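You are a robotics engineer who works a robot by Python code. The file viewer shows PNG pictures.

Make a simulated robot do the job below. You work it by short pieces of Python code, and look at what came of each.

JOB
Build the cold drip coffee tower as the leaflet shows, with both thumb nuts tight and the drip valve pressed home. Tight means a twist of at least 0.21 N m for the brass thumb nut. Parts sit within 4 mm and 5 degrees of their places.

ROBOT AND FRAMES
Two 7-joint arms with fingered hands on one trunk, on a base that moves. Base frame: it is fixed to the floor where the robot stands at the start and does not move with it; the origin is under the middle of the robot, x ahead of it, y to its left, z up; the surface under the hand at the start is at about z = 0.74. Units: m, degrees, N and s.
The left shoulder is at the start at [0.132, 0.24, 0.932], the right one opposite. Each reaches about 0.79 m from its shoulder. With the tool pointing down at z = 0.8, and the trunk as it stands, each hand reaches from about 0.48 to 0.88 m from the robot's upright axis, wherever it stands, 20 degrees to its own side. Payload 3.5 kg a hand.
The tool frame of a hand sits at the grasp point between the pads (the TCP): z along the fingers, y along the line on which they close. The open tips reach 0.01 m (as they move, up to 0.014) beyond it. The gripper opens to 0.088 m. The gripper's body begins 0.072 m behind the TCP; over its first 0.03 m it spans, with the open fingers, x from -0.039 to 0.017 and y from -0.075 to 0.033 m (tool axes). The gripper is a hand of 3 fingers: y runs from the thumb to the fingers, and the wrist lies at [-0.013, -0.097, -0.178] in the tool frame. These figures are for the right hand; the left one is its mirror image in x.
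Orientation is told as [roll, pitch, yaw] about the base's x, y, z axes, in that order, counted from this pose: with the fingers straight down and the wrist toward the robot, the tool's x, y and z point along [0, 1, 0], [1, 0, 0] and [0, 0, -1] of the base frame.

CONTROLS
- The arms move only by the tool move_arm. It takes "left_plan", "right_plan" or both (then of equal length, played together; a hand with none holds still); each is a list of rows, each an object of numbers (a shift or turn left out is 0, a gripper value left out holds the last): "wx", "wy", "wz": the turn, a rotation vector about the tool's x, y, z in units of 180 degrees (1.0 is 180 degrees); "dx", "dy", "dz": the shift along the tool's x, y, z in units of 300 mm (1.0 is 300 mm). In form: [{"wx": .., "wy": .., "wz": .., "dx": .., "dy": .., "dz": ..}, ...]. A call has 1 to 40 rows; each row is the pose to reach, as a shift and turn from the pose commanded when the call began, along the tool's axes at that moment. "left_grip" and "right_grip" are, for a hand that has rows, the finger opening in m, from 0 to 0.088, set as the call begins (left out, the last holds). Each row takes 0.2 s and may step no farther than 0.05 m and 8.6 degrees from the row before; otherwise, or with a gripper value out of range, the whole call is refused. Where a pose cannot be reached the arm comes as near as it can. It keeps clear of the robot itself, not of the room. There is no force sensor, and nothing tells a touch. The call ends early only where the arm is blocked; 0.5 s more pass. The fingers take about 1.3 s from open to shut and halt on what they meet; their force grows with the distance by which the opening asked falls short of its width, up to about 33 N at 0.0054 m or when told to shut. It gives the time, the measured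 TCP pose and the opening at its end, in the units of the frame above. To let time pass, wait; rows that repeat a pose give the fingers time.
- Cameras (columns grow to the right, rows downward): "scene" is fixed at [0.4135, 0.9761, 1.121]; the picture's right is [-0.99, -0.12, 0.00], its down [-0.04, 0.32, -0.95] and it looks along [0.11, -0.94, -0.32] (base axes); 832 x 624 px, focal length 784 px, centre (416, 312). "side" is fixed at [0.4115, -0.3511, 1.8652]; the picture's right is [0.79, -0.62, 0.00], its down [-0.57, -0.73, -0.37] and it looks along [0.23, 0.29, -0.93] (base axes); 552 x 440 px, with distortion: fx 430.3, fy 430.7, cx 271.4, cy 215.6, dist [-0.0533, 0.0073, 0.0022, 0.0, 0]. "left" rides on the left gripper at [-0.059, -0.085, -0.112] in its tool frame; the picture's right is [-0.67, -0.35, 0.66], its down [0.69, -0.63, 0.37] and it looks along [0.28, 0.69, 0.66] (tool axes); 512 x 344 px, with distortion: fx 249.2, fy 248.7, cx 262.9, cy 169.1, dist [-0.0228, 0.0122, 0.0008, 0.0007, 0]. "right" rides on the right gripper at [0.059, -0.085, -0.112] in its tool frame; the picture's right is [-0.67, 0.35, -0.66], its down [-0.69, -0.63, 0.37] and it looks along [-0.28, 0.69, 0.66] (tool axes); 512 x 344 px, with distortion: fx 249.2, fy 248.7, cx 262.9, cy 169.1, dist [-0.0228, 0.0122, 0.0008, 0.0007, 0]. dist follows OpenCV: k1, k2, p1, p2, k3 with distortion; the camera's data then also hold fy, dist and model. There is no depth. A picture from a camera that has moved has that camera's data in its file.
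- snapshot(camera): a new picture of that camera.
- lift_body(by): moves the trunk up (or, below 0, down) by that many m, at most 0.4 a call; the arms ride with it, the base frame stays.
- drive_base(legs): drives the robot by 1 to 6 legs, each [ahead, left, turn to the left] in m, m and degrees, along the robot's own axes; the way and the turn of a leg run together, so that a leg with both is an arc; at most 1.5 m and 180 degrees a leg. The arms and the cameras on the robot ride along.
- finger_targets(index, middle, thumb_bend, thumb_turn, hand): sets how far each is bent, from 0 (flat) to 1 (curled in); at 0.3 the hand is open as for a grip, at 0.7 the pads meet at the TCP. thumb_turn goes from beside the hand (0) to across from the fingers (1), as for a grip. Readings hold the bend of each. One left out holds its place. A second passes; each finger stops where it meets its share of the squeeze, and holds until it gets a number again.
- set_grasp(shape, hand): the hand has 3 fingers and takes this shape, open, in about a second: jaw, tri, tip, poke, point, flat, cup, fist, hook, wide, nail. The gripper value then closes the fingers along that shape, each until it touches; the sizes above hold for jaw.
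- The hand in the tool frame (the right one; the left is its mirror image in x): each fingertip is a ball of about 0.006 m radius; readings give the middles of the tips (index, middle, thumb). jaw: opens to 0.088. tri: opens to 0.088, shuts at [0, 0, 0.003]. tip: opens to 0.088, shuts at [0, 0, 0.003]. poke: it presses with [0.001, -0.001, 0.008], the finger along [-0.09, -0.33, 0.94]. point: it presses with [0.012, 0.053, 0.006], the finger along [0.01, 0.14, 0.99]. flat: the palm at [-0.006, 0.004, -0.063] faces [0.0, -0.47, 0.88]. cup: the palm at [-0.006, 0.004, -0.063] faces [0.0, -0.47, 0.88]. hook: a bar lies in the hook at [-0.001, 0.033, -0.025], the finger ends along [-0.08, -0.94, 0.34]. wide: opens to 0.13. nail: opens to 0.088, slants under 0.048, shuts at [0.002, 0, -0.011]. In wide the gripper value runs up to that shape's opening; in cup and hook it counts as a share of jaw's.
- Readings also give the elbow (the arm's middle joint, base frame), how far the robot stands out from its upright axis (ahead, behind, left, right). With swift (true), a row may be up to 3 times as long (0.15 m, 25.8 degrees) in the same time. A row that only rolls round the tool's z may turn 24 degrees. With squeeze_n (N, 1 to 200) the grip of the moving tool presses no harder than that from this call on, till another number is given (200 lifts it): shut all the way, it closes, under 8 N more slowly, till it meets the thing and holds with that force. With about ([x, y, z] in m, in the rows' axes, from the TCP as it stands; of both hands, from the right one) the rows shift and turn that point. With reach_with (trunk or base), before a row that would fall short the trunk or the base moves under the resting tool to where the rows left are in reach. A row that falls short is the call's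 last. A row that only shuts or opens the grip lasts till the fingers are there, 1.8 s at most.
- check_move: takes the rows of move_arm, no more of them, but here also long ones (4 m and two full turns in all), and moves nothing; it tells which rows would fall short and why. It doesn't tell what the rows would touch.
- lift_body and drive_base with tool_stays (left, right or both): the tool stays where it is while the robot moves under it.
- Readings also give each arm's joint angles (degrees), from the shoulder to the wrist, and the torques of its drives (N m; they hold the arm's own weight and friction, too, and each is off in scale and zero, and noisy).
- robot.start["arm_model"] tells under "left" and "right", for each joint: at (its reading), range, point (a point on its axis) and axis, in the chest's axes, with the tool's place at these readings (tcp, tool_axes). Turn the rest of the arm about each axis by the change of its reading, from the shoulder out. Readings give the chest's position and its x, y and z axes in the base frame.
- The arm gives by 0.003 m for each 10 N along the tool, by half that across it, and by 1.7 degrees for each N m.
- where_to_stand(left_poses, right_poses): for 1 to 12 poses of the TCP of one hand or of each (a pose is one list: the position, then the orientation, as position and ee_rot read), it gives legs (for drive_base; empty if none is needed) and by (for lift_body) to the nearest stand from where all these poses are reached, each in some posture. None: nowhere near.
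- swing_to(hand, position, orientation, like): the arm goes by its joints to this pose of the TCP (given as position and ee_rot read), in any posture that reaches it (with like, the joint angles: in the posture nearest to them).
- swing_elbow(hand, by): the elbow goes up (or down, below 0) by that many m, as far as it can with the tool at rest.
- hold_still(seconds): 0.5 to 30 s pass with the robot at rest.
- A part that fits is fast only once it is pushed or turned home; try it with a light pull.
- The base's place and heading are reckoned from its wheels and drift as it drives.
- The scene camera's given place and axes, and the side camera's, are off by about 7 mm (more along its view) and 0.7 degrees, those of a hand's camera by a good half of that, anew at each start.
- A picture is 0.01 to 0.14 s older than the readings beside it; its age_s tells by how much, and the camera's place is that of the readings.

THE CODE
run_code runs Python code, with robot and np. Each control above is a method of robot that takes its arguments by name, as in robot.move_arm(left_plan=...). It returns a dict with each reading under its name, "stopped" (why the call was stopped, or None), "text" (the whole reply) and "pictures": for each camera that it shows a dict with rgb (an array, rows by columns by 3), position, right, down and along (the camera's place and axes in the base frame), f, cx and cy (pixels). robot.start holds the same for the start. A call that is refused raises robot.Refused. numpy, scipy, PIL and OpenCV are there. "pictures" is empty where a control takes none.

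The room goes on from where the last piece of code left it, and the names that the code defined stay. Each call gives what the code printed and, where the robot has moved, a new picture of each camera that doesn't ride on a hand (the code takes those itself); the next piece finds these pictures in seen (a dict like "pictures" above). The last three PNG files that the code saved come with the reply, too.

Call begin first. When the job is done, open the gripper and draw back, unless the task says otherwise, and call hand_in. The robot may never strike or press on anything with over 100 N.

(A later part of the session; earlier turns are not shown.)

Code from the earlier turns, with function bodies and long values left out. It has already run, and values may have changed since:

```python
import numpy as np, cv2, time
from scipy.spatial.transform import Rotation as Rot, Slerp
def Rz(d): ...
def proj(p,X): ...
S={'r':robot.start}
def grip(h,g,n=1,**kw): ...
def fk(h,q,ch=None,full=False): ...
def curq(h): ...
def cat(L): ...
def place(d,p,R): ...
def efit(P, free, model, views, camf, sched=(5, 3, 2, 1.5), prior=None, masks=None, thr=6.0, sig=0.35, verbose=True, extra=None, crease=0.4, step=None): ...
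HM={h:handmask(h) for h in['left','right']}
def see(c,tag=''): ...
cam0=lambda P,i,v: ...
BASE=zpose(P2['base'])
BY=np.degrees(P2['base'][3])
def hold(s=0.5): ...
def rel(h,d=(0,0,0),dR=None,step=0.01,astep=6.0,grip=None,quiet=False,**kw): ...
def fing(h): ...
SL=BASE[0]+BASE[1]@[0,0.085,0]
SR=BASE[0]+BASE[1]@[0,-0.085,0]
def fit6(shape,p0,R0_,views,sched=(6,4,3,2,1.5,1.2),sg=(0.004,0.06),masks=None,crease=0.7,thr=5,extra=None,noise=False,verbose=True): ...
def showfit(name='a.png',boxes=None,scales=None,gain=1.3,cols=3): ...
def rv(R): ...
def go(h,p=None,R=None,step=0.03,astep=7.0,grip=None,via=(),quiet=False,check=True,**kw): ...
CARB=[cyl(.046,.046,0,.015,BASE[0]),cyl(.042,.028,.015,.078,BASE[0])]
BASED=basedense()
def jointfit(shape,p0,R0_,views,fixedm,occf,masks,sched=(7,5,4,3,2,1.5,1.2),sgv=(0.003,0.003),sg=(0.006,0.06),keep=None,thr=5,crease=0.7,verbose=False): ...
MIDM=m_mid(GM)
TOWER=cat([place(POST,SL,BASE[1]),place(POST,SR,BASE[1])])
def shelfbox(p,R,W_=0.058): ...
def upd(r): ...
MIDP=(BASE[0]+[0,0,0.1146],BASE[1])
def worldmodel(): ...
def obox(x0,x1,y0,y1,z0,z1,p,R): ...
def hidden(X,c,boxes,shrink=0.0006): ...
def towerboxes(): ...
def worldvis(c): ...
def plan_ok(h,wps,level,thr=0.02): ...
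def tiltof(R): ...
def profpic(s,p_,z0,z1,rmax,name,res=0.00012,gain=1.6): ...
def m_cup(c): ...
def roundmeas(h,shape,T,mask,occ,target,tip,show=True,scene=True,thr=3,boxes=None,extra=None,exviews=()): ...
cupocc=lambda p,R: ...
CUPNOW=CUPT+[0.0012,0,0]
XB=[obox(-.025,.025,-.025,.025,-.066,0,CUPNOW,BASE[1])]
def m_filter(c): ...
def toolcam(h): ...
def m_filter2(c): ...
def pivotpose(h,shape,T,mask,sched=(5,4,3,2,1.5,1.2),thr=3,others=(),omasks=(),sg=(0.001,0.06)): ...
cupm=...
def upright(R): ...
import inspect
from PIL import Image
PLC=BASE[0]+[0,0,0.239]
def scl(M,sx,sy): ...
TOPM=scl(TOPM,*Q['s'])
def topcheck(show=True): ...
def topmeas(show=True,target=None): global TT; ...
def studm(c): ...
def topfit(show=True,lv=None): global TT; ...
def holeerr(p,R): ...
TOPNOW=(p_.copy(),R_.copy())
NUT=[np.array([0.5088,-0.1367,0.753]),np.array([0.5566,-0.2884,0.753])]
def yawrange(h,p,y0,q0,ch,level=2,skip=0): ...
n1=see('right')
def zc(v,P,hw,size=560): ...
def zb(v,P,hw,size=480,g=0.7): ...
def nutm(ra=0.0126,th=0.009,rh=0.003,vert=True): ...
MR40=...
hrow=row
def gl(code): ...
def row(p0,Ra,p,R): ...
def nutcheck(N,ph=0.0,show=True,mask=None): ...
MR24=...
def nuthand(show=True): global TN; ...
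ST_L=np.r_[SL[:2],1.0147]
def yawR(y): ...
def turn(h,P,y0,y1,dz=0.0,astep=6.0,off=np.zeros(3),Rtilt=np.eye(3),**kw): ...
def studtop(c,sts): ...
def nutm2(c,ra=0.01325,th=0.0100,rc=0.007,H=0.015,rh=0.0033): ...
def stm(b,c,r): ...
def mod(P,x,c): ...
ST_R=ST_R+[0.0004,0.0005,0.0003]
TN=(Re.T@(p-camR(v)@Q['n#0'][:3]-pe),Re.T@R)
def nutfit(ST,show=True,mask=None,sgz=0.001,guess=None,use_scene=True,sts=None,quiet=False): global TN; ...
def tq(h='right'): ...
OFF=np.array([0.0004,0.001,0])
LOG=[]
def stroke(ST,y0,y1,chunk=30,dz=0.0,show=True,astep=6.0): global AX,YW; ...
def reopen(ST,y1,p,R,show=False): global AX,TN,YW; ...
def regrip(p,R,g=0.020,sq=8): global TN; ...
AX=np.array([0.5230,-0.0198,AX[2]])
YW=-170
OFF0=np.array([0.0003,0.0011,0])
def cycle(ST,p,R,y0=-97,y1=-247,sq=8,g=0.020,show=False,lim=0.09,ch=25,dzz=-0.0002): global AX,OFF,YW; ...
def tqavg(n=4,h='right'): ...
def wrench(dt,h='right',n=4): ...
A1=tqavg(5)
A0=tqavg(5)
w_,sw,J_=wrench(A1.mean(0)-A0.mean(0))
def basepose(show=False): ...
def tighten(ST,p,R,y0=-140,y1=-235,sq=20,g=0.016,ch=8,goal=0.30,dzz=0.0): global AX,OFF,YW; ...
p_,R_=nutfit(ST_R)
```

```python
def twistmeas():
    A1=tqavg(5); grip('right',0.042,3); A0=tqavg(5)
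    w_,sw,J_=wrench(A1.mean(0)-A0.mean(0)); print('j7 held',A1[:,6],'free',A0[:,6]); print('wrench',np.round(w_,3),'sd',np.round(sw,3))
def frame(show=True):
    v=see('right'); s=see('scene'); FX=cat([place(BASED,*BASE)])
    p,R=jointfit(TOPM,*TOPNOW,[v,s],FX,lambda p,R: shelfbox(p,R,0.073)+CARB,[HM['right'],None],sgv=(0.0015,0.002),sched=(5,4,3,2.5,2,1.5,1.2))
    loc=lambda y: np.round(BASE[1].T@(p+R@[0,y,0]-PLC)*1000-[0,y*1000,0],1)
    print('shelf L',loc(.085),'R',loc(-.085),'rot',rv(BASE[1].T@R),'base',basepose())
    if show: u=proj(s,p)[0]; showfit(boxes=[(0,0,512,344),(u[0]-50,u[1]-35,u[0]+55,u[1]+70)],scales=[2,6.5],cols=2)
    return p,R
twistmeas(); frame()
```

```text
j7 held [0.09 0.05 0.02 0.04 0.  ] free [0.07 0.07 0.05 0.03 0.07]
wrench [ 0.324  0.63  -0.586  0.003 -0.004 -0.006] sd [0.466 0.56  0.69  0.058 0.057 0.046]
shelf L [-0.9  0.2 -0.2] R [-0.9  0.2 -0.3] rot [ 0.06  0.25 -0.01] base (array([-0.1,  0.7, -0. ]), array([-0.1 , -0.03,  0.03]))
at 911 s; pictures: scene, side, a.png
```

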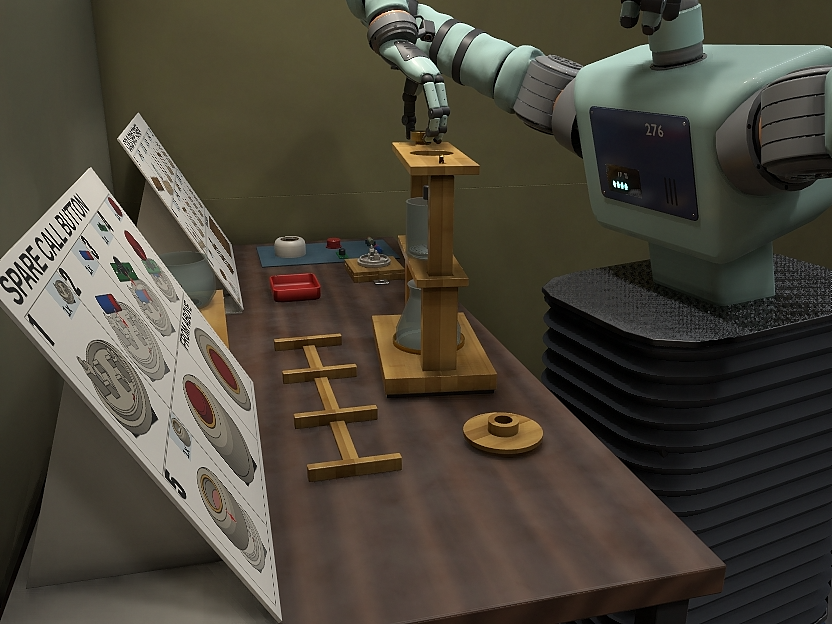

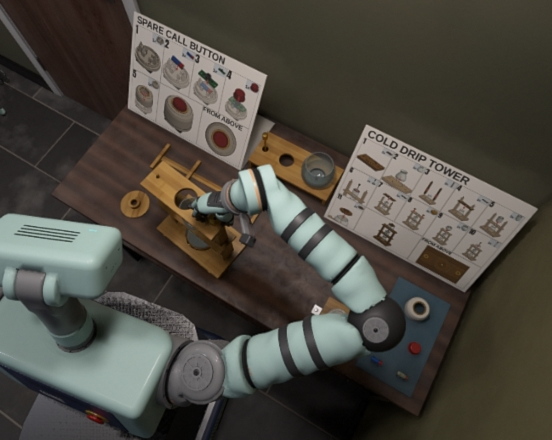

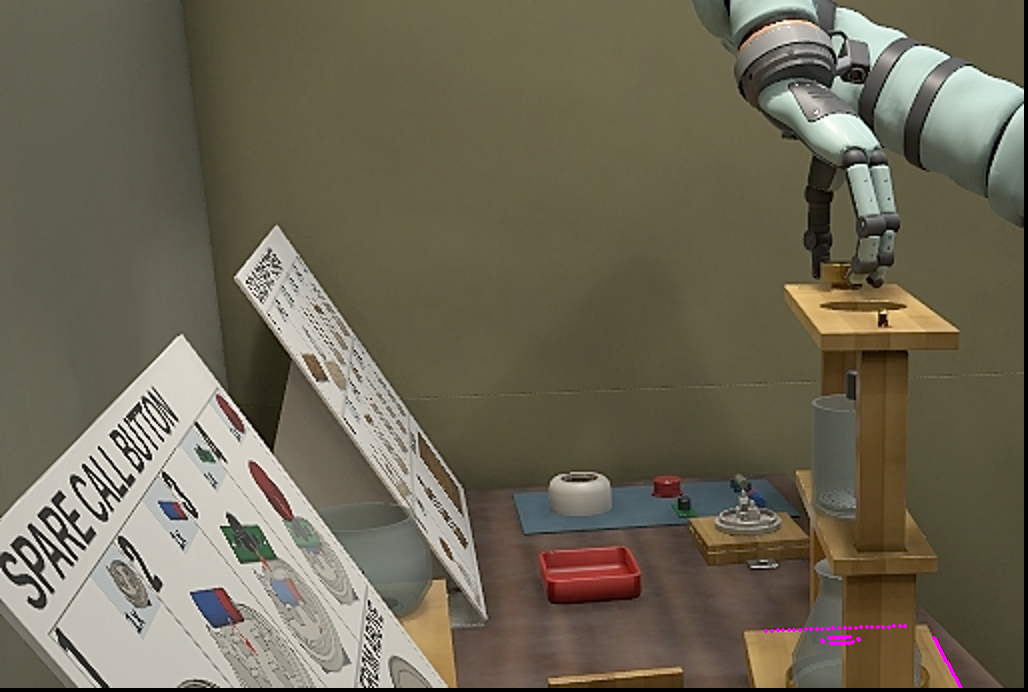

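```python
p_,R_=tighten(ST_R,p_,R_,y0=-160,y1=-240,sq=27,g=0.015,ch=6,goal=0.33)
p_,R_=nutfit(ST_R)
grip('right',0.042,3); print(tqavg(3)[:,6])
```

```text
bottom-stud [ 0.1 -0.1 -9.5] tilt [ 0.1 -0.7] ph 16.1 corr [-0.9 -0.6  0.4] inhand [-0.4  1.3 -1.5] sd [0.2 0.2 0.2] gap 0.0417
 centre err [-0.4  0.6  1.5]
base (array([-0.2,  0.8, -0. ]), array([-0.09, -0.03, -0.  ])) [12.1267  3.0733  5.5467 -1.33    0.3267  0.2933  0.06  ]
bottom-stud [ 0.  -0.3 -9.1] tilt [-1.4  0.1] ph 18.4 corr [0.1 0.  0.2] inhand [-1.5  1.8 -3.2] sd [0.3 0.2 0.2] gap 0.0205
-170 nut [-0.5 -1.  -8.6] rel ph 6.4 inh [-1.3  0.9 -3.3] yawerr 0.14 tq [-1.84  0.44  0.41  0.12] gap 0.0186
     twist 0.072 base [-0.1  0.7 -0. ] [-0.09 -0.03  0.01]
-176 nut [-1.2 -1.  -8.4] rel ph 11.5 inh [-1.8  0.9 -3.8] yawerr 0.17 tq [-1.66  0.4   0.11  0.16] gap 0.018
     twist 0.147 base [-0.2  0.7  0. ] [-0.1  -0.02 -0.  ]
-182 nut [-0.9 -1.2 -8.5] rel ph 13.8 inh [-1.7  0.9 -3.7] yawerr 0.62 tq [-1.71  0.38  0.26  0.22] gap 0.0183
     twist 0.256 base [-0.2  0.6  0. ] [-0.1  -0.02 -0.  ]
-188 nut [-5.  -1.4 -5.7] rel ph 10.3 inh [-4.   2.8 -3.1] yawerr -0.06 tq [-2.52 -0.94 -0.63 -0.16] gap 0.0134
     twist -0.338 base [-0.5 -1.8  0. ] [-0.03  0.07  0.05]
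-194 nut [-3.9 -6.2 -3.9] rel ph 11.5 inh [ 0.3  1.7 -6. ] yawerr -0.03 tq [-2.39 -1.68 -1.1  -0.19] gap 0.0153
     twist -0.316 base [-0.1 -0.3  0. ] [-0.06  0.05  0.06]
-200 nut [-2.1 -5.  -3.5] rel ph 9.3 inh [ 0.7  1.6 -6.7] yawerr -0.16 tq [-2.35 -0.5  -1.29 -0.24] gap 0.0146
     twist -0.391 base [-0.  -0.1  0. ] [-0.08  0.03  0.13]
-206 nut [-3.  -5.  -3.2] rel ph 11.0 inh [ 0.2  1.2 -6.6] yawerr -0.31 tq [-2.46 -0.6  -1.43 -0.24] gap 0.0138
     twist -0.369 base [1.6 0.6 0. ] [-0.1  -0.02  1.04]
-212 nut [-2.7 -4.  -2.8] rel ph 11.2 inh [ 0.8  1.1 -6.9] yawerr -0.15 tq [-2.02 -0.48 -0.96 -0.1 ] gap 0.0136
     twist -0.206 base [1.6 0.6 0. ] [-0.11 -0.02  1.06]
-218 nut [-2.7 -2.2 -4.3] rel ph 9.7 inh [ 0.8  0.6 -7.1] yawerr -0.15 tq [-1.94 -0.36 -0.45 -0.01] gap 0.0154
     twist -0.119 base [1.6 0.5 0. ] [-0.11 -0.02  1.05]
-224 nut [-2.8 -1.9 -2.1] rel ph 8.2 inh [ 0.9  0.9 -7.6] yawerr -0.06 tq [-2.21 -0.23 -0.26 -0.06] gap 0.0158
     twist -0.15 base [1.6 0.6 0. ] [-0.11 -0.02  1.07]
-230 nut [-3.2 -1.8 -2.4] rel ph 7.6 inh [ 0.7  1.  -6.9] yawerr -0.12 tq [-1.72 -0.13 -0.19 -0.03] gap 0.0139
     twist -0.069 base [1.6 0.6 0. ] [-0.11 -0.03  1.09]
-236 nut [-1.6 -1.4 -4.2] rel ph 7.6 inh [ 0.9 -0.9 -6.8] yawerr -0.07 tq [-1.69  0.   -0.28  0.04] gap 0.0149
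     twist -0.034 base [1.6 0.7 0. ] [-0.11 -0.03  1.09]
bottom-stud [-3.6 -2.2 -4.5] tilt [2.4 7.2] ph 9.6 corr [-3.1  0.4 -1.6] inhand [ 1.7 -1.2 -8.3] sd [0.4 0.9 0.8] gap 0.0154
[0.05 0.06 0.06]
at 946 s; pictures: scene, side, a.png
```

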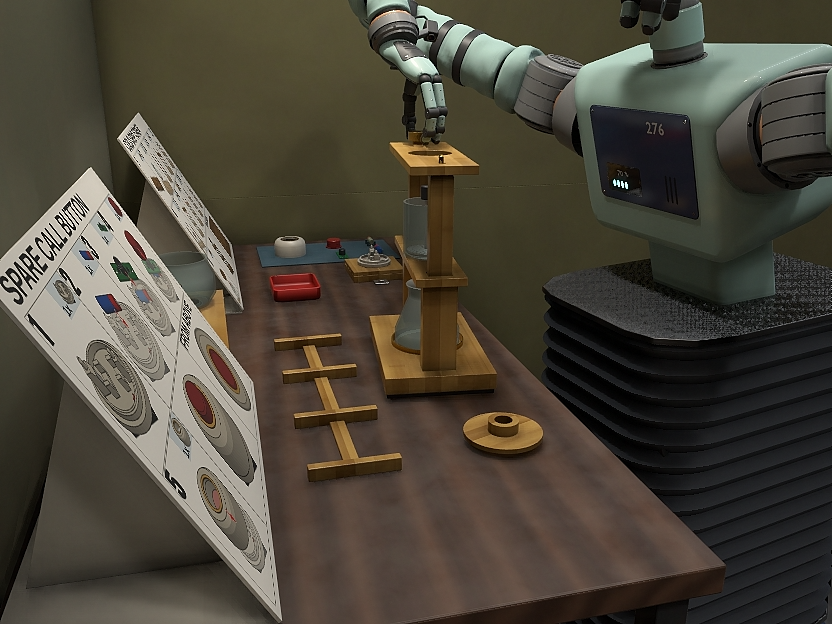

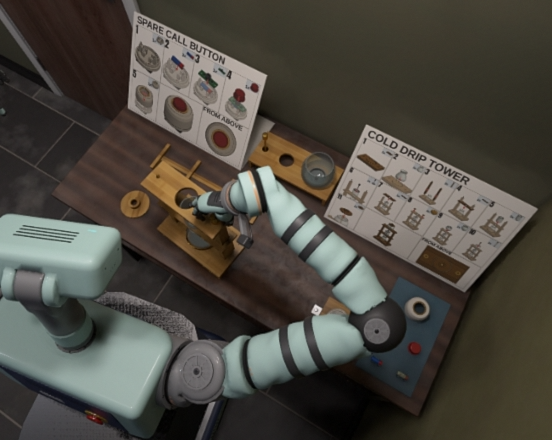

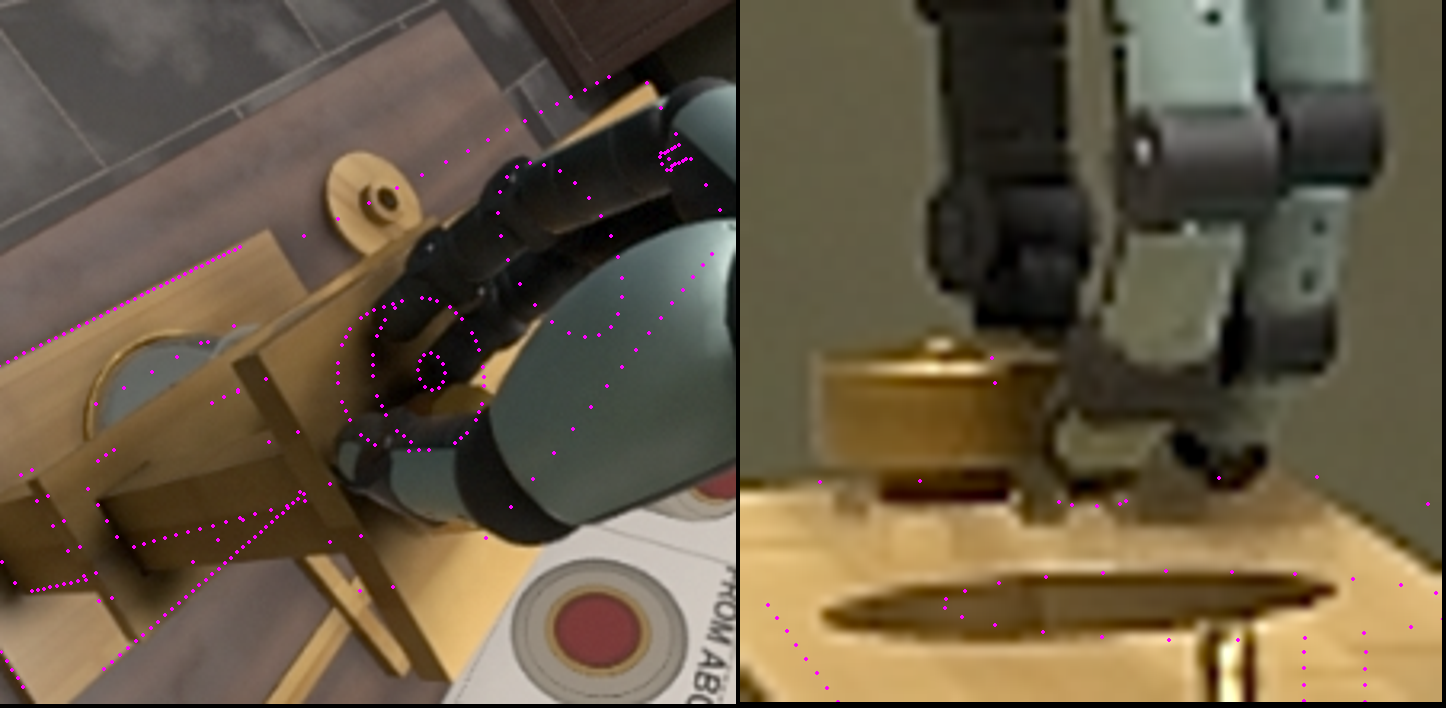

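```python
rel('right',(0,0,0.02),step=0.004); rel('right',(0,0,0.03),step=0.01); hold(0.5)
va=see('right'); sa=see('scene')
pb,Rb=fit6(BASED,*BASE,[sa,va],masks=[None,MR40],sched=(5,4,3,2,1.5,1.2),sg=[0.004,0.004,0.0003,0.004,0.004,0.04])
print((pb-BASE[0])*1000,rv(BASE[1].T@Rb))
u=proj(sa,BASE[0]+[0,0,0.12])[0]
hrow([Image.fromarray(va['rgb']).resize((1024,688),Image.LANCZOS),Image.fromarray(sa['rgb']).crop((350,110,520,400)).resize((587,1000),Image.LANCZOS)])
```

```text
n 187 med|r| 0.083 inl 0.94
[ 1.7904  0.2415 -0.0385] [-0.17  0.03  1.14]
at 949 s; pictures: scene, side, a.png
```

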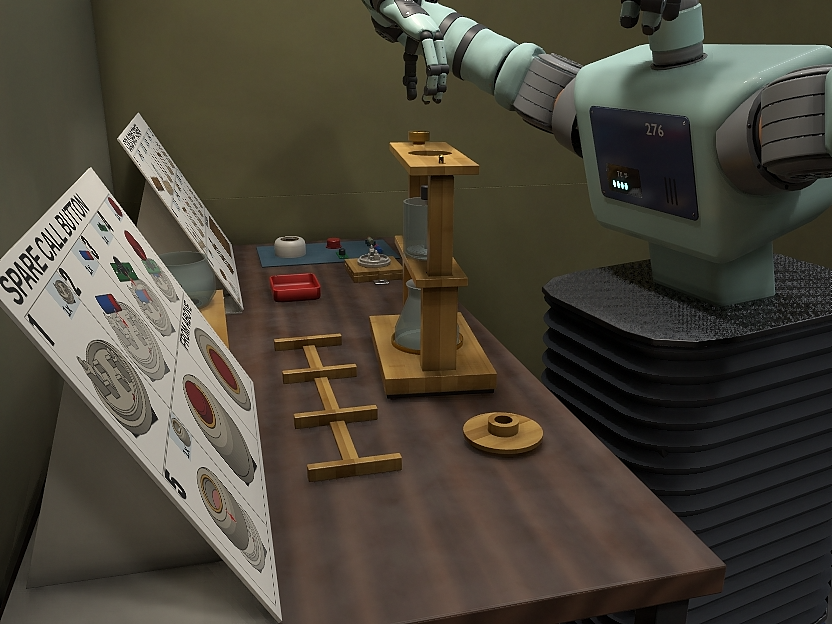

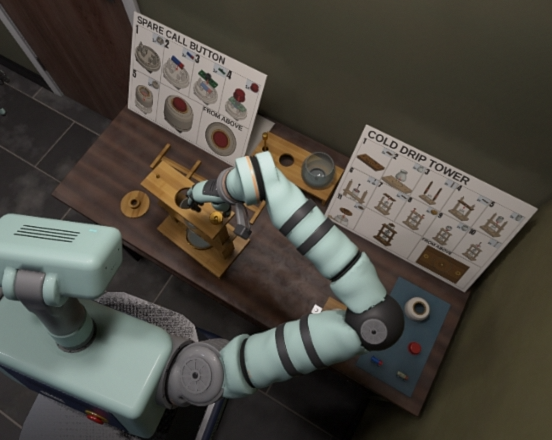

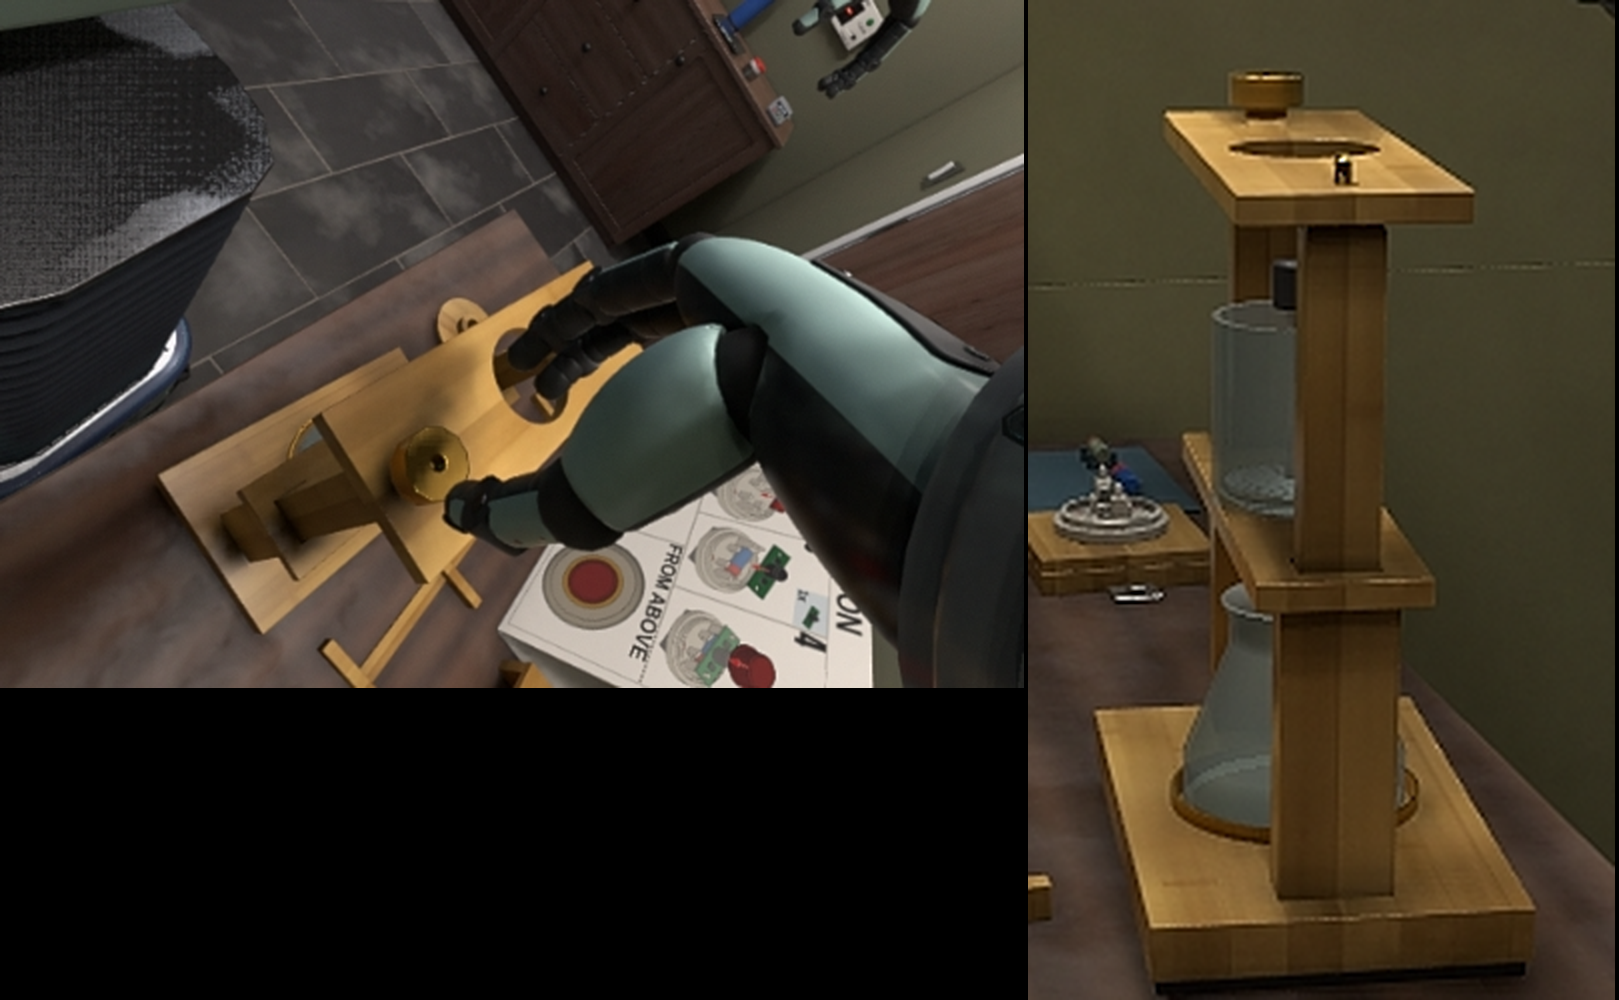

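```python
print(type(XB[0]), [np.shape(x) if not isinstance(x,(tuple,list)) else [np.shape(y) for y in x] for x in XB], type(CARB), [np.shape(x) for x in CARB])
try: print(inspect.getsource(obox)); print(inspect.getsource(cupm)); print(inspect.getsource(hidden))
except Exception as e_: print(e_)
print(XB, SL, SR, MIDP, CUPNOW)
```

```text
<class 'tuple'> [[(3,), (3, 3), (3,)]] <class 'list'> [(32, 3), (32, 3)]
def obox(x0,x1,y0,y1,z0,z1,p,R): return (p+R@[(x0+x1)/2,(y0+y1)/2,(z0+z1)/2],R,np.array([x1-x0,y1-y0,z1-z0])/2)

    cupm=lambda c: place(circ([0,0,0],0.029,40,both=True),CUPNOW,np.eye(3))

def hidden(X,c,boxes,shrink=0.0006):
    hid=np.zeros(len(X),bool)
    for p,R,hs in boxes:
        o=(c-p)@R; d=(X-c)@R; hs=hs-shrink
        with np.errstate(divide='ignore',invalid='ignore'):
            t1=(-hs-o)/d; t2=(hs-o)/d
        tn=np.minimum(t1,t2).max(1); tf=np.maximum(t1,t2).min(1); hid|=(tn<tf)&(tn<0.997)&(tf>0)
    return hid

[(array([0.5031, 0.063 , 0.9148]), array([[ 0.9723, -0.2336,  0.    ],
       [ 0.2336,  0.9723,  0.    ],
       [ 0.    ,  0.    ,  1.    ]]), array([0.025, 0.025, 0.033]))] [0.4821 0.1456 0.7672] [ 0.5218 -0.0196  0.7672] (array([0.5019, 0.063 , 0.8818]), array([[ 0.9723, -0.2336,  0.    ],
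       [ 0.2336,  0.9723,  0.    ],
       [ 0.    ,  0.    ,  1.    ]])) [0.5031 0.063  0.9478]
at 949 s; pictures: none, as the robot has not moved
```

```python
def movetower(dx,dy,dth):
    global BASE,SL,SR,TOWER,MIDP,TOPNOW,CUPNOW,ST_R,ST_L,XB,CARB,PLC,BY
    C0=BASE[0].copy(); Q_=Rz(dth); t_=np.array([dx,dy,0]); f_=lambda x: (np.asarray(x)-C0)@Q_.T+C0+t_
    BASE=(f_(BASE[0]),Q_@BASE[1]); SL=f_(SL); SR=f_(SR); MIDP=(f_(MIDP[0]),Q_@MIDP[1]); TOPNOW=(f_(TOPNOW[0]),Q_@TOPNOW[1]); CUPNOW=f_(CUPNOW); ST_R=f_(ST_R); ST_L=f_(ST_L); PLC=f_(PLC); BY+=dth
    TOWER=place(TOWER,C0+t_-Q_@C0,Q_); XB=[(f_(p),Q_@R,h_) for p,R,h_ in XB]; CARB=[f_(x) for x in CARB]
def towerfit(views,masks,apply=True,show=True):
    C0=BASE[0]; D={}
    for x in views:
        c=x['position']; hid=lambda d: dict(d,w=d['w']*~hidden(d['X'],c,towerboxes()))
        D[id(x)]=[hid(place(BASED,*BASE)),hid(TOWER),hid(place(MIDM,*MIDP)),hid(place(TOPM,*TOPNOW)),hid(cupm(c))]
    PP=dict(g=np.zeros(3),mid=np.zeros(6),top=np.zeros(6),cup=np.zeros(6)); fr=dict(g=[0.004,0.004,0.04],mid=[0.001]*3+[0.01]*3,top=[0.002]*3+[0.01]*3,cup=[0.002]*3+[0.02,0.02,0])
    for i,x in enumerate(views): PP[f'n#{i}']=np.zeros(6); fr[f'n#{i}']=[0.001]*3+[0.0015]*3 if x['h'] in('left','right') else [0.0003]*6
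    def mod(P,x,c):
        Q_=Rz(np.degrees(P['g'][2])); t_=C0+np.r_[P['g'][:2],0]-Q_@C0; L=list(D[id(x)])
        for j,k_,c0 in((2,'mid',MIDP[0]),(3,'top',TOPNOW[0]),(4,'cup',CUPNOW)):
            Rk=Rot.from_rotvec(P[k_][3:]).as_matrix(); L[j]=place(L[j],c0+P[k_][:3]-Rk@c0,Rk)
        return place(cat(L),t_,Q_)
    Q,sd,M=efit(PP,fr,mod,views,cam0,sched=(6,5,4,3,2,1.5,1.2),masks=masks,crease=0.6); S['fit']=dict(Q=Q,sd=sd,mod=mod,views=views)
    print('tower',np.round(Q['g'][:2]*1000,2),np.round(np.degrees(Q['g'][2]),2),'sd',np.round(sd['g']*1000,2))
    for k_,c0,nom in(('mid',MIDP[0],0.1146),('top',TOPNOW[0],0.239),('cup',CUPNOW,0.1806)): print(k_,np.round(BASE[1].T@(c0+Q[k_][:3]-BASE[0]-[0,0,nom])*1000,1),np.round(np.degrees(Q[k_][3:]),2))
    if show: showfit(boxes=[(0,0,512,344) if x['h'] in('left','right') else (350,110,520,400) for x in views],scales=[1.3 if x['h'] in('left','right') else 3 for x in views],cols=3)
    if apply: movetower(Q['g'][0],Q['g'][1],np.degrees(Q['g'][2]))
    return Q
go('right',np.array([0.60,-0.01,1.09]),yawR(-190),step=0.02); hold(0.6); vb=see('right'); sb=see('scene')
Qt=towerfit([va,vb,sb],[MR40,MR40,None])
TOPNOW=(TOPNOW[0]+Qt['top'][:3],Rot.from_rotvec(Qt['top'][3:]).as_matrix()@TOPNOW[1])
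```

```text
n 679 med|r| 0.082 inl 0.93
tower [ 2.04 -0.05] 0.95 sd [0.38 0.64 1.27]
mid [ 0.4 -0.2  0.3] [ 0.13  0.04 -0.07]
top [-0.9  0.3 -0.5] [-0.01  0.2   0.01]
cup [ 1.5 -0.3  0.2] [-0.5  -0.06  0.  ]
at 951 s; pictures: scene, side, a.png
```

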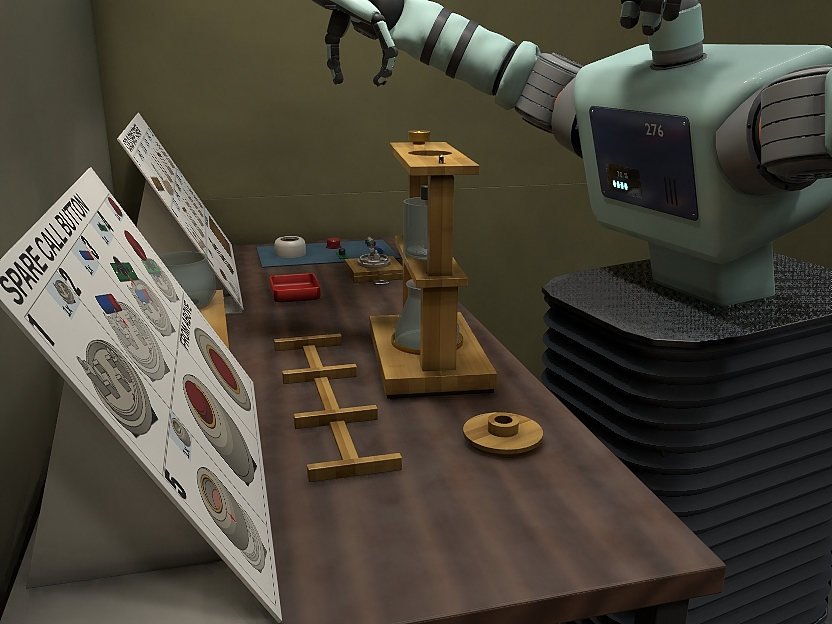

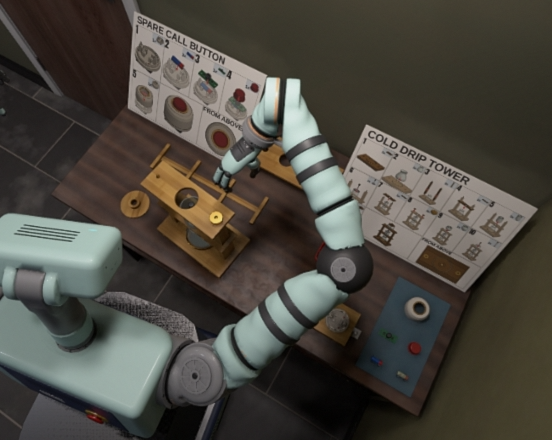

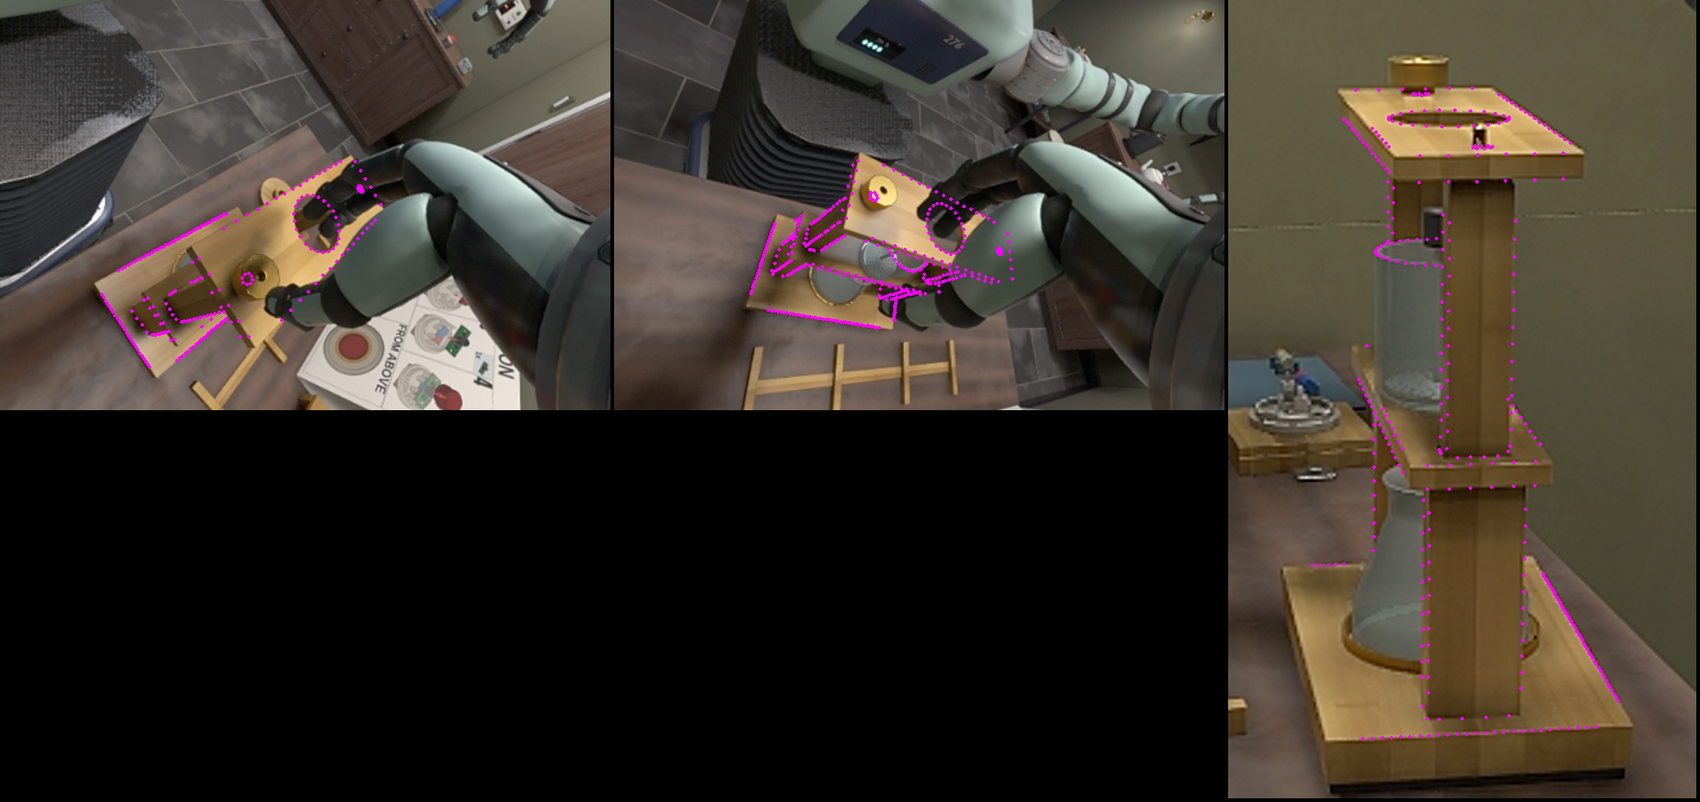

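```python
upd(robot.set_grasp(shape='jaw',hand='right')); grip('right',0.042,3); fing('right')
OFF0=np.array([-0.003,0.0011,0]); OFF=OFF0.copy()
pn=np.r_[ST_R[:2],1.021]; YW=-165
go('right',pn+[0,0,0.03]-yawR(YW)@OFF,yawR(YW),step=0.02); hold(0.5)
res=[]
for ph in(0,10,20):
    p_,R_=nutfit(ST_R,ph==20,mask=MR40,guess=(pn,Rz(ph)))
```

```text
gap 0.0408 bend [0.51, 0.51, 0.52, 1.0] tips [[0.0045, 0.0269, 0.0031], [-0.0092, 0.0274, 0.0029], [0.0, -0.0268, 0.0032]]
bottom-stud [-0.1  0.5 -9.3] tilt [ 0.6 -2.3] ph 7.1 corr [-0.3  1.3  0.1] inhand [-3.6  1.2 29.1] sd [0.2 0.2 0.2] gap 0.0411
bottom-stud [-0.1  0.1 -9.3] tilt [-0.1 -2.5] ph 13.9 corr [-0.3  1.3  0.1] inhand [-3.4  1.3 29.1] sd [0.2 0.2 0.2] gap 0.0411
bottom-stud [-0.   0.1 -9.3] tilt [ 0.1 -2.6] ph 17.6 corr [-0.3  1.3 -0. ] inhand [-3.4  1.3 29. ] sd [0.2 0.2 0.2] gap 0.0411
at 956 s; pictures: scene, side, a.png
```

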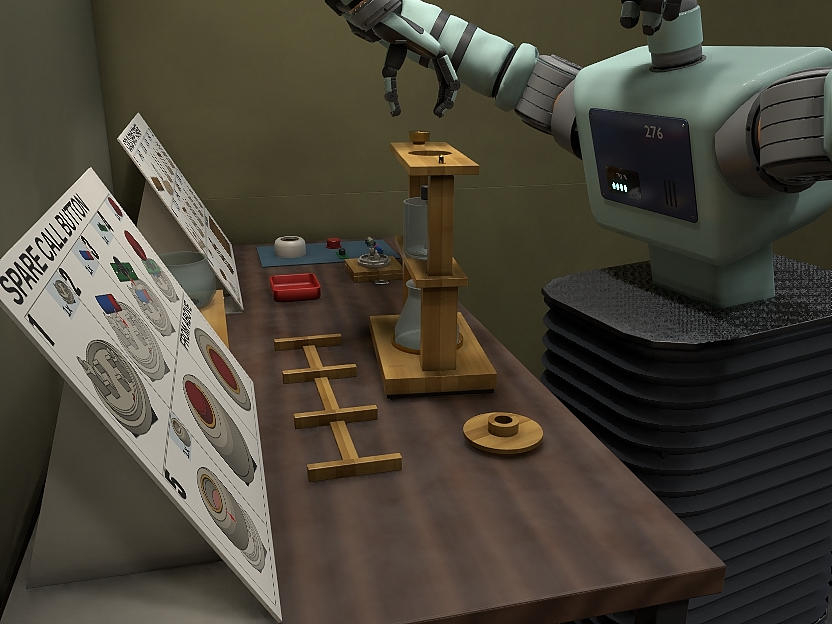

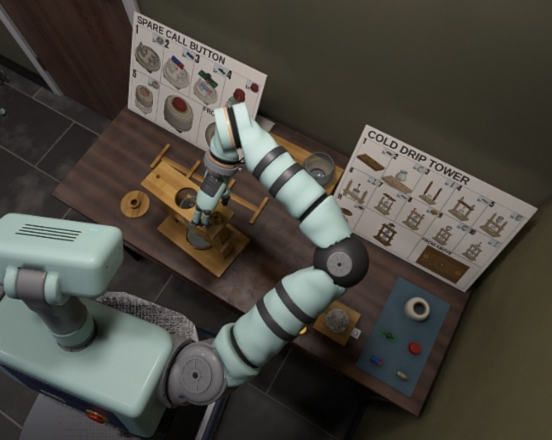

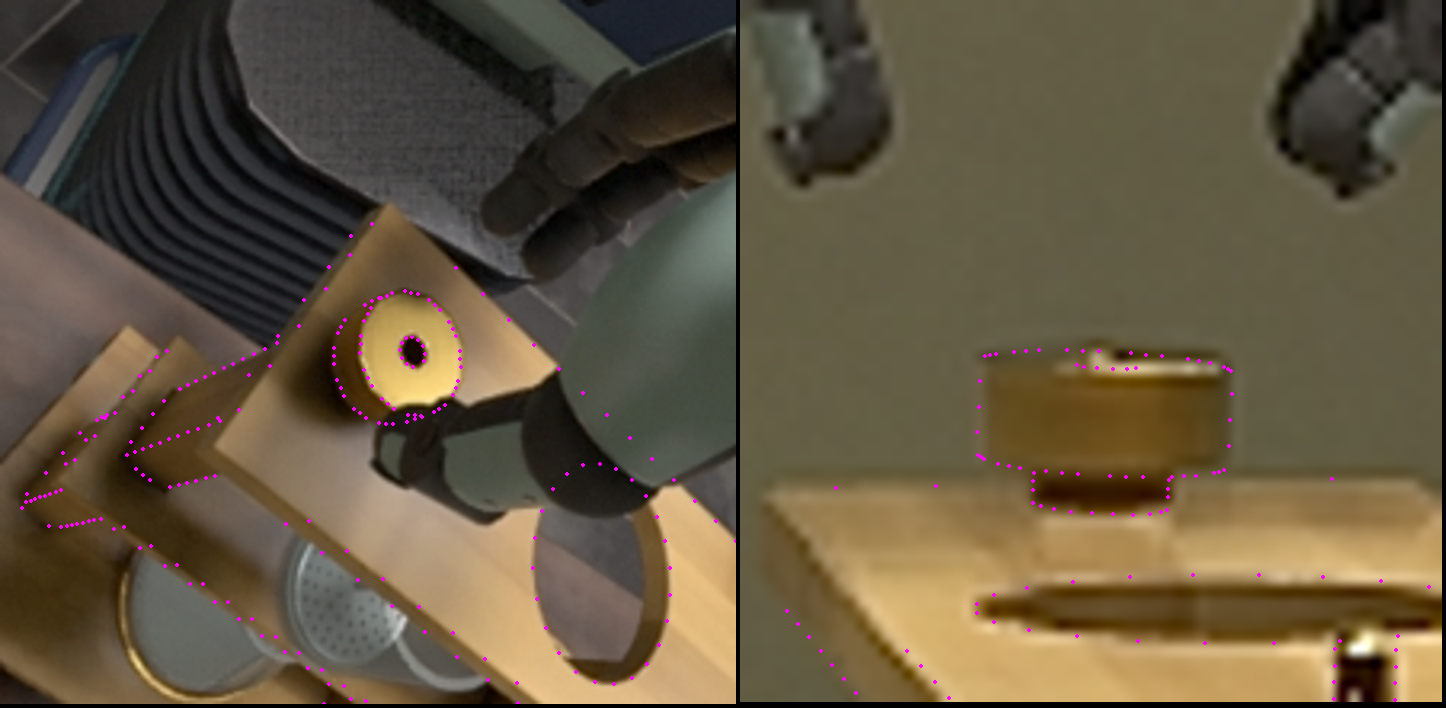

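```python
from scipy.ndimage import map_coordinates, gaussian_filter
def nutphase(v,p,mask=None,quiet=False):
    mask=MR40 if mask is None else mask
    img=v['rgb'].astype(float); g_=0.5*img[...,0]+0.5*img[...,1]
    th=np.arange(0,360,2.0); rr=np.arange(0.0118,0.01531,0.00005); U=np.stack([np.cos(np.radians(th)),np.sin(np.radians(th)),0*th],1)
    P_=p+rr[None,:,None]*U[:,None,:]; uv=proj(v,P_.reshape(-1,3)).reshape(len(th),len(rr),2)
    I=map_coordinates(g_,[uv[...,1],uv[...,0]],order=3); I=gaussian_filter(I,(0.5,3)); dI=-np.gradient(I,axis=1)
    ok=~mask[np.round(uv[:,-1,1]).astype(int),np.round(uv[:,-1,0]).astype(int)]
    j=np.abs(dI[:,6:-6]).argmax(1)+6; r=rr[j]; w=np.abs(dI[np.arange(len(th)),j]); ok&=(j>6)&(j<len(rr)-7)
    t=np.radians(th); A=np.stack([np.ones_like(t)]+[f_(k*t) for k in(1,2,3,12) for f_ in(np.cos,np.sin)],1); W=np.minimum(w/np.median(w[ok]),1.3)**2*ok
    W2=W.copy(); reg=np.diag([0,0.01,0.01,0.3,0.3,1,1,0,0])
    for it in range(6):
        c=np.linalg.solve(A.T@(A*W2[:,None])+reg,A.T@(W2*r)); e=r-A@c; W2=W/(1+(e/0.00015)**2)
    amp=np.hypot(c[7],c[8]); vert=np.degrees(np.arctan2(c[8],c[7]))/12; ph=(vert+15)%30
    if not quiet: print('  flat normal at %.1f, amp %.2f mm, r %.1f, n %d, res %.2f'%(ph,amp*1000,c[0]*1000,ok.sum(),np.median(np.abs(e[ok]))*1000))
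    return ph,amp*1000
print(nutphase(n1,NUT[0]+[0,0,0.0015]))
for k in range(2): nutphase(see('right'),p_-S['corr'])
rel('right',(0,0,-0.015),step=0.005); hold(0.5); p_,R_=nutfit(ST_R,False,mask=MR40,guess=(p_,Rz(15))); nutphase(S['fit']['views'][0],p_-S['corr'])
```

```text
flat normal at 0.8, amp 0.17 mm, r 13.3, n 180, res 0.06
(np.float64(0.8189538446319347), np.float64(0.1668849172067616))
  flat normal at 12.3, amp 0.12 mm, r 13.1, n 160, res 0.07
  flat normal at 12.2, amp 0.13 mm, r 13.1, n 160, res 0.07
bottom-stud [-0.2  0.  -9.3] tilt [ 0.1 -2.2] ph 13.9 corr [-1.2 -0.3 -0.6] inhand [-3.3  1.6 13.6] sd [0.2 0.2 0.2] gap 0.0411
  flat normal at 12.8, amp 0.20 mm, r 13.2, n 180, res 0.06
at 957 s; pictures: scene, side
```

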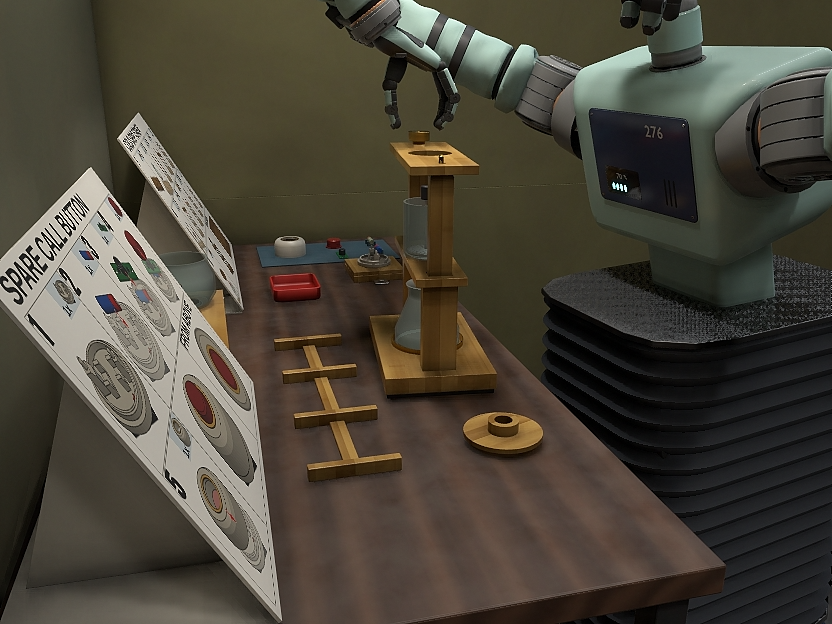

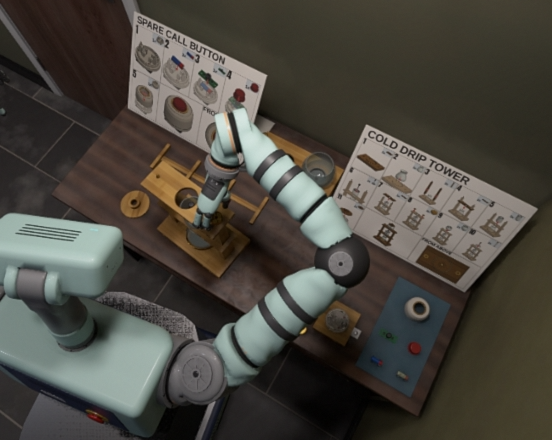

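```python
def twistrun(ST,p,R,y0,ymax=75,sq=20,g=0.0175,ch=3,goal=0.31,dzz=0.0008,axoff=(0.0008,-0.0005)):
    global AX,YW,OFF,TN
    OFF=OFF0.copy(); AX=np.r_[p[:2]+axoff,p[2]+dzz]
    go('right',AX+[0,0,0.004]-yawR(y0)@OFF,yawR(y0),step=0.006,astep=6,quiet=True); turn('right',AX,y0,y0,off=OFF); hold(0.5); YW=y0
    p,R=nutfit(ST,False,mask=MR40,guess=(p,R)); ph0,_=nutphase(S['fit']['views'][0],p-S['corr'])
    pe,Re=S['pe']; e=p-S['corr']-(pe+Re@OFF); print(' centre err',np.round(e*1000,1))
    if np.linalg.norm(e[:2])>0.001: AX[:2]+=0.6*e[:2]; turn('right',AX,y0,y0,off=OFF)
    B0=tqavg(4).mean(0); regrip(p,R,g,sq); y=y0; p,R=nutfit(ST,False); x0=TN[0][0]; best_=0; why='end'
    while y-ch>=y0-ymax:
        OFF=OFF+0.5*(np.r_[TN[0][:2],0]-OFF)
        turn('right',AX,y,y-ch,off=OFF,astep=1.5); y-=ch; YW=y; T1=tq()
        bad=lambda T_: np.abs(T_[4:6]-B0[4:6]).max()>0.65 or S['r']['right_finger_gap']<0.0165
        if bad(T1): why='force/gap'; break
        hold(0.5); T2=tq(); p,R=nutfit(ST,False,quiet=True); v=S['fit']['views'][0]; ph,am=nutphase(v,p-S['corr'],MR24,True)
        dt=(T1+T2)/2-B0; tw=dt[6]/0.8; w_,sw,_=wrench(dt); best_=max(best_,tw)
        print(int(y),'twist %.3f (full %.3f)'%(tw,-w_[5]),'F',np.round(w_[:3],1),'ph %.1f (%.2f)'%(ph,am),'inh',np.round(TN[0]*1000,1),'nut',np.round((p+R@[0,0,-0.015]-ST)*1000,1),'gap',S['r']['right_finger_gap'],'ye',rv(S['pe'][1]@yawR(y).T)[2])
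        if bad(T2) or abs(TN[0][0]-x0)>0.003: why='slip'; break
        if tw>goal: why='goal'; break
    if why=='goal': print('held j7',np.round(tqavg(2)[:,6],2))
    grip('right',0.042,3); B1=tqavg(3).mean(0); print(why,'free j7',B0[6],B1[6],'ph0',round(ph0,1))
    return p,R
p_,R_=twistrun(ST_R,p_,Rz(12.5),-139)
p_,R_=nutfit(ST_R,True,mask=MR40,guess=(np.r_[ST_R[:2],1.021],R_)); nutphase(S['fit']['views'][0],p_-S['corr'])
```

```text
bottom-stud [-0.8  0.  -9. ] tilt [0.3 0.4] ph 12.5 corr [-1.4  0.2 -2. ] inhand [-3.8  1.9 -2.2] sd [0.2 0.2 0.2] gap 0.0411
  flat normal at 13.6, amp 0.22 mm, r 13.5, n 179, res 0.14
 centre err [-1.1  0.1  2.2]
bottom-stud [-0.5 -0.1 -8.8] tilt [-0.8  0.9] ph 14.7 corr [-0.5 -0.3 -1.8] inhand [-3.2  0.1 -2.5] sd [0.3 0.2 0.2] gap 0.0202
-142 twist 0.009 (full -0.003) F [0.3 0.2 0.8] ph 10.8 (0.21) inh [-4.   0.8 -2.1] nut [-1.4 -0.6 -8.6] gap 0.0203 ye 0.11
-145 twist 0.091 (full 0.095) F [ 0.1 -0.2  1.7] ph 8.4 (0.17) inh [-3.8  0.9 -1.8] nut [-1.2 -0.8 -8.6] gap 0.0204 ye 0.03
-148 twist -0.016 (full 0.058) F [-0.5  1.8  0.4] ph 13.3 (0.22) inh [-5.2  0.5 -2.1] nut [-1.2 -0.2 -8.5] gap 0.0202 ye 0.23
-151 twist -0.041 (full 0.021) F [-0.2  1.6  1.6] ph 13.7 (0.20) inh [-6.4  0.7 -2.2] nut [-1.4 -0.2 -8.3] gap 0.0206 ye 0.18
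slip free j7 0.0825 0.060000000000000005 ph0 13.6
bottom-stud [-2.2  0.1 -9.2] tilt [1.2 1.3] ph 12.4 corr [-0.9  0.6  0.2] inhand [-4.7  1.  -0.6] sd [0.3 0.2 0.2] gap 0.0419
  flat normal at 11.4, amp 0.14 mm, r 13.8, n 177, res 0.06
at 974 s; pictures: scene, side, a.png
```

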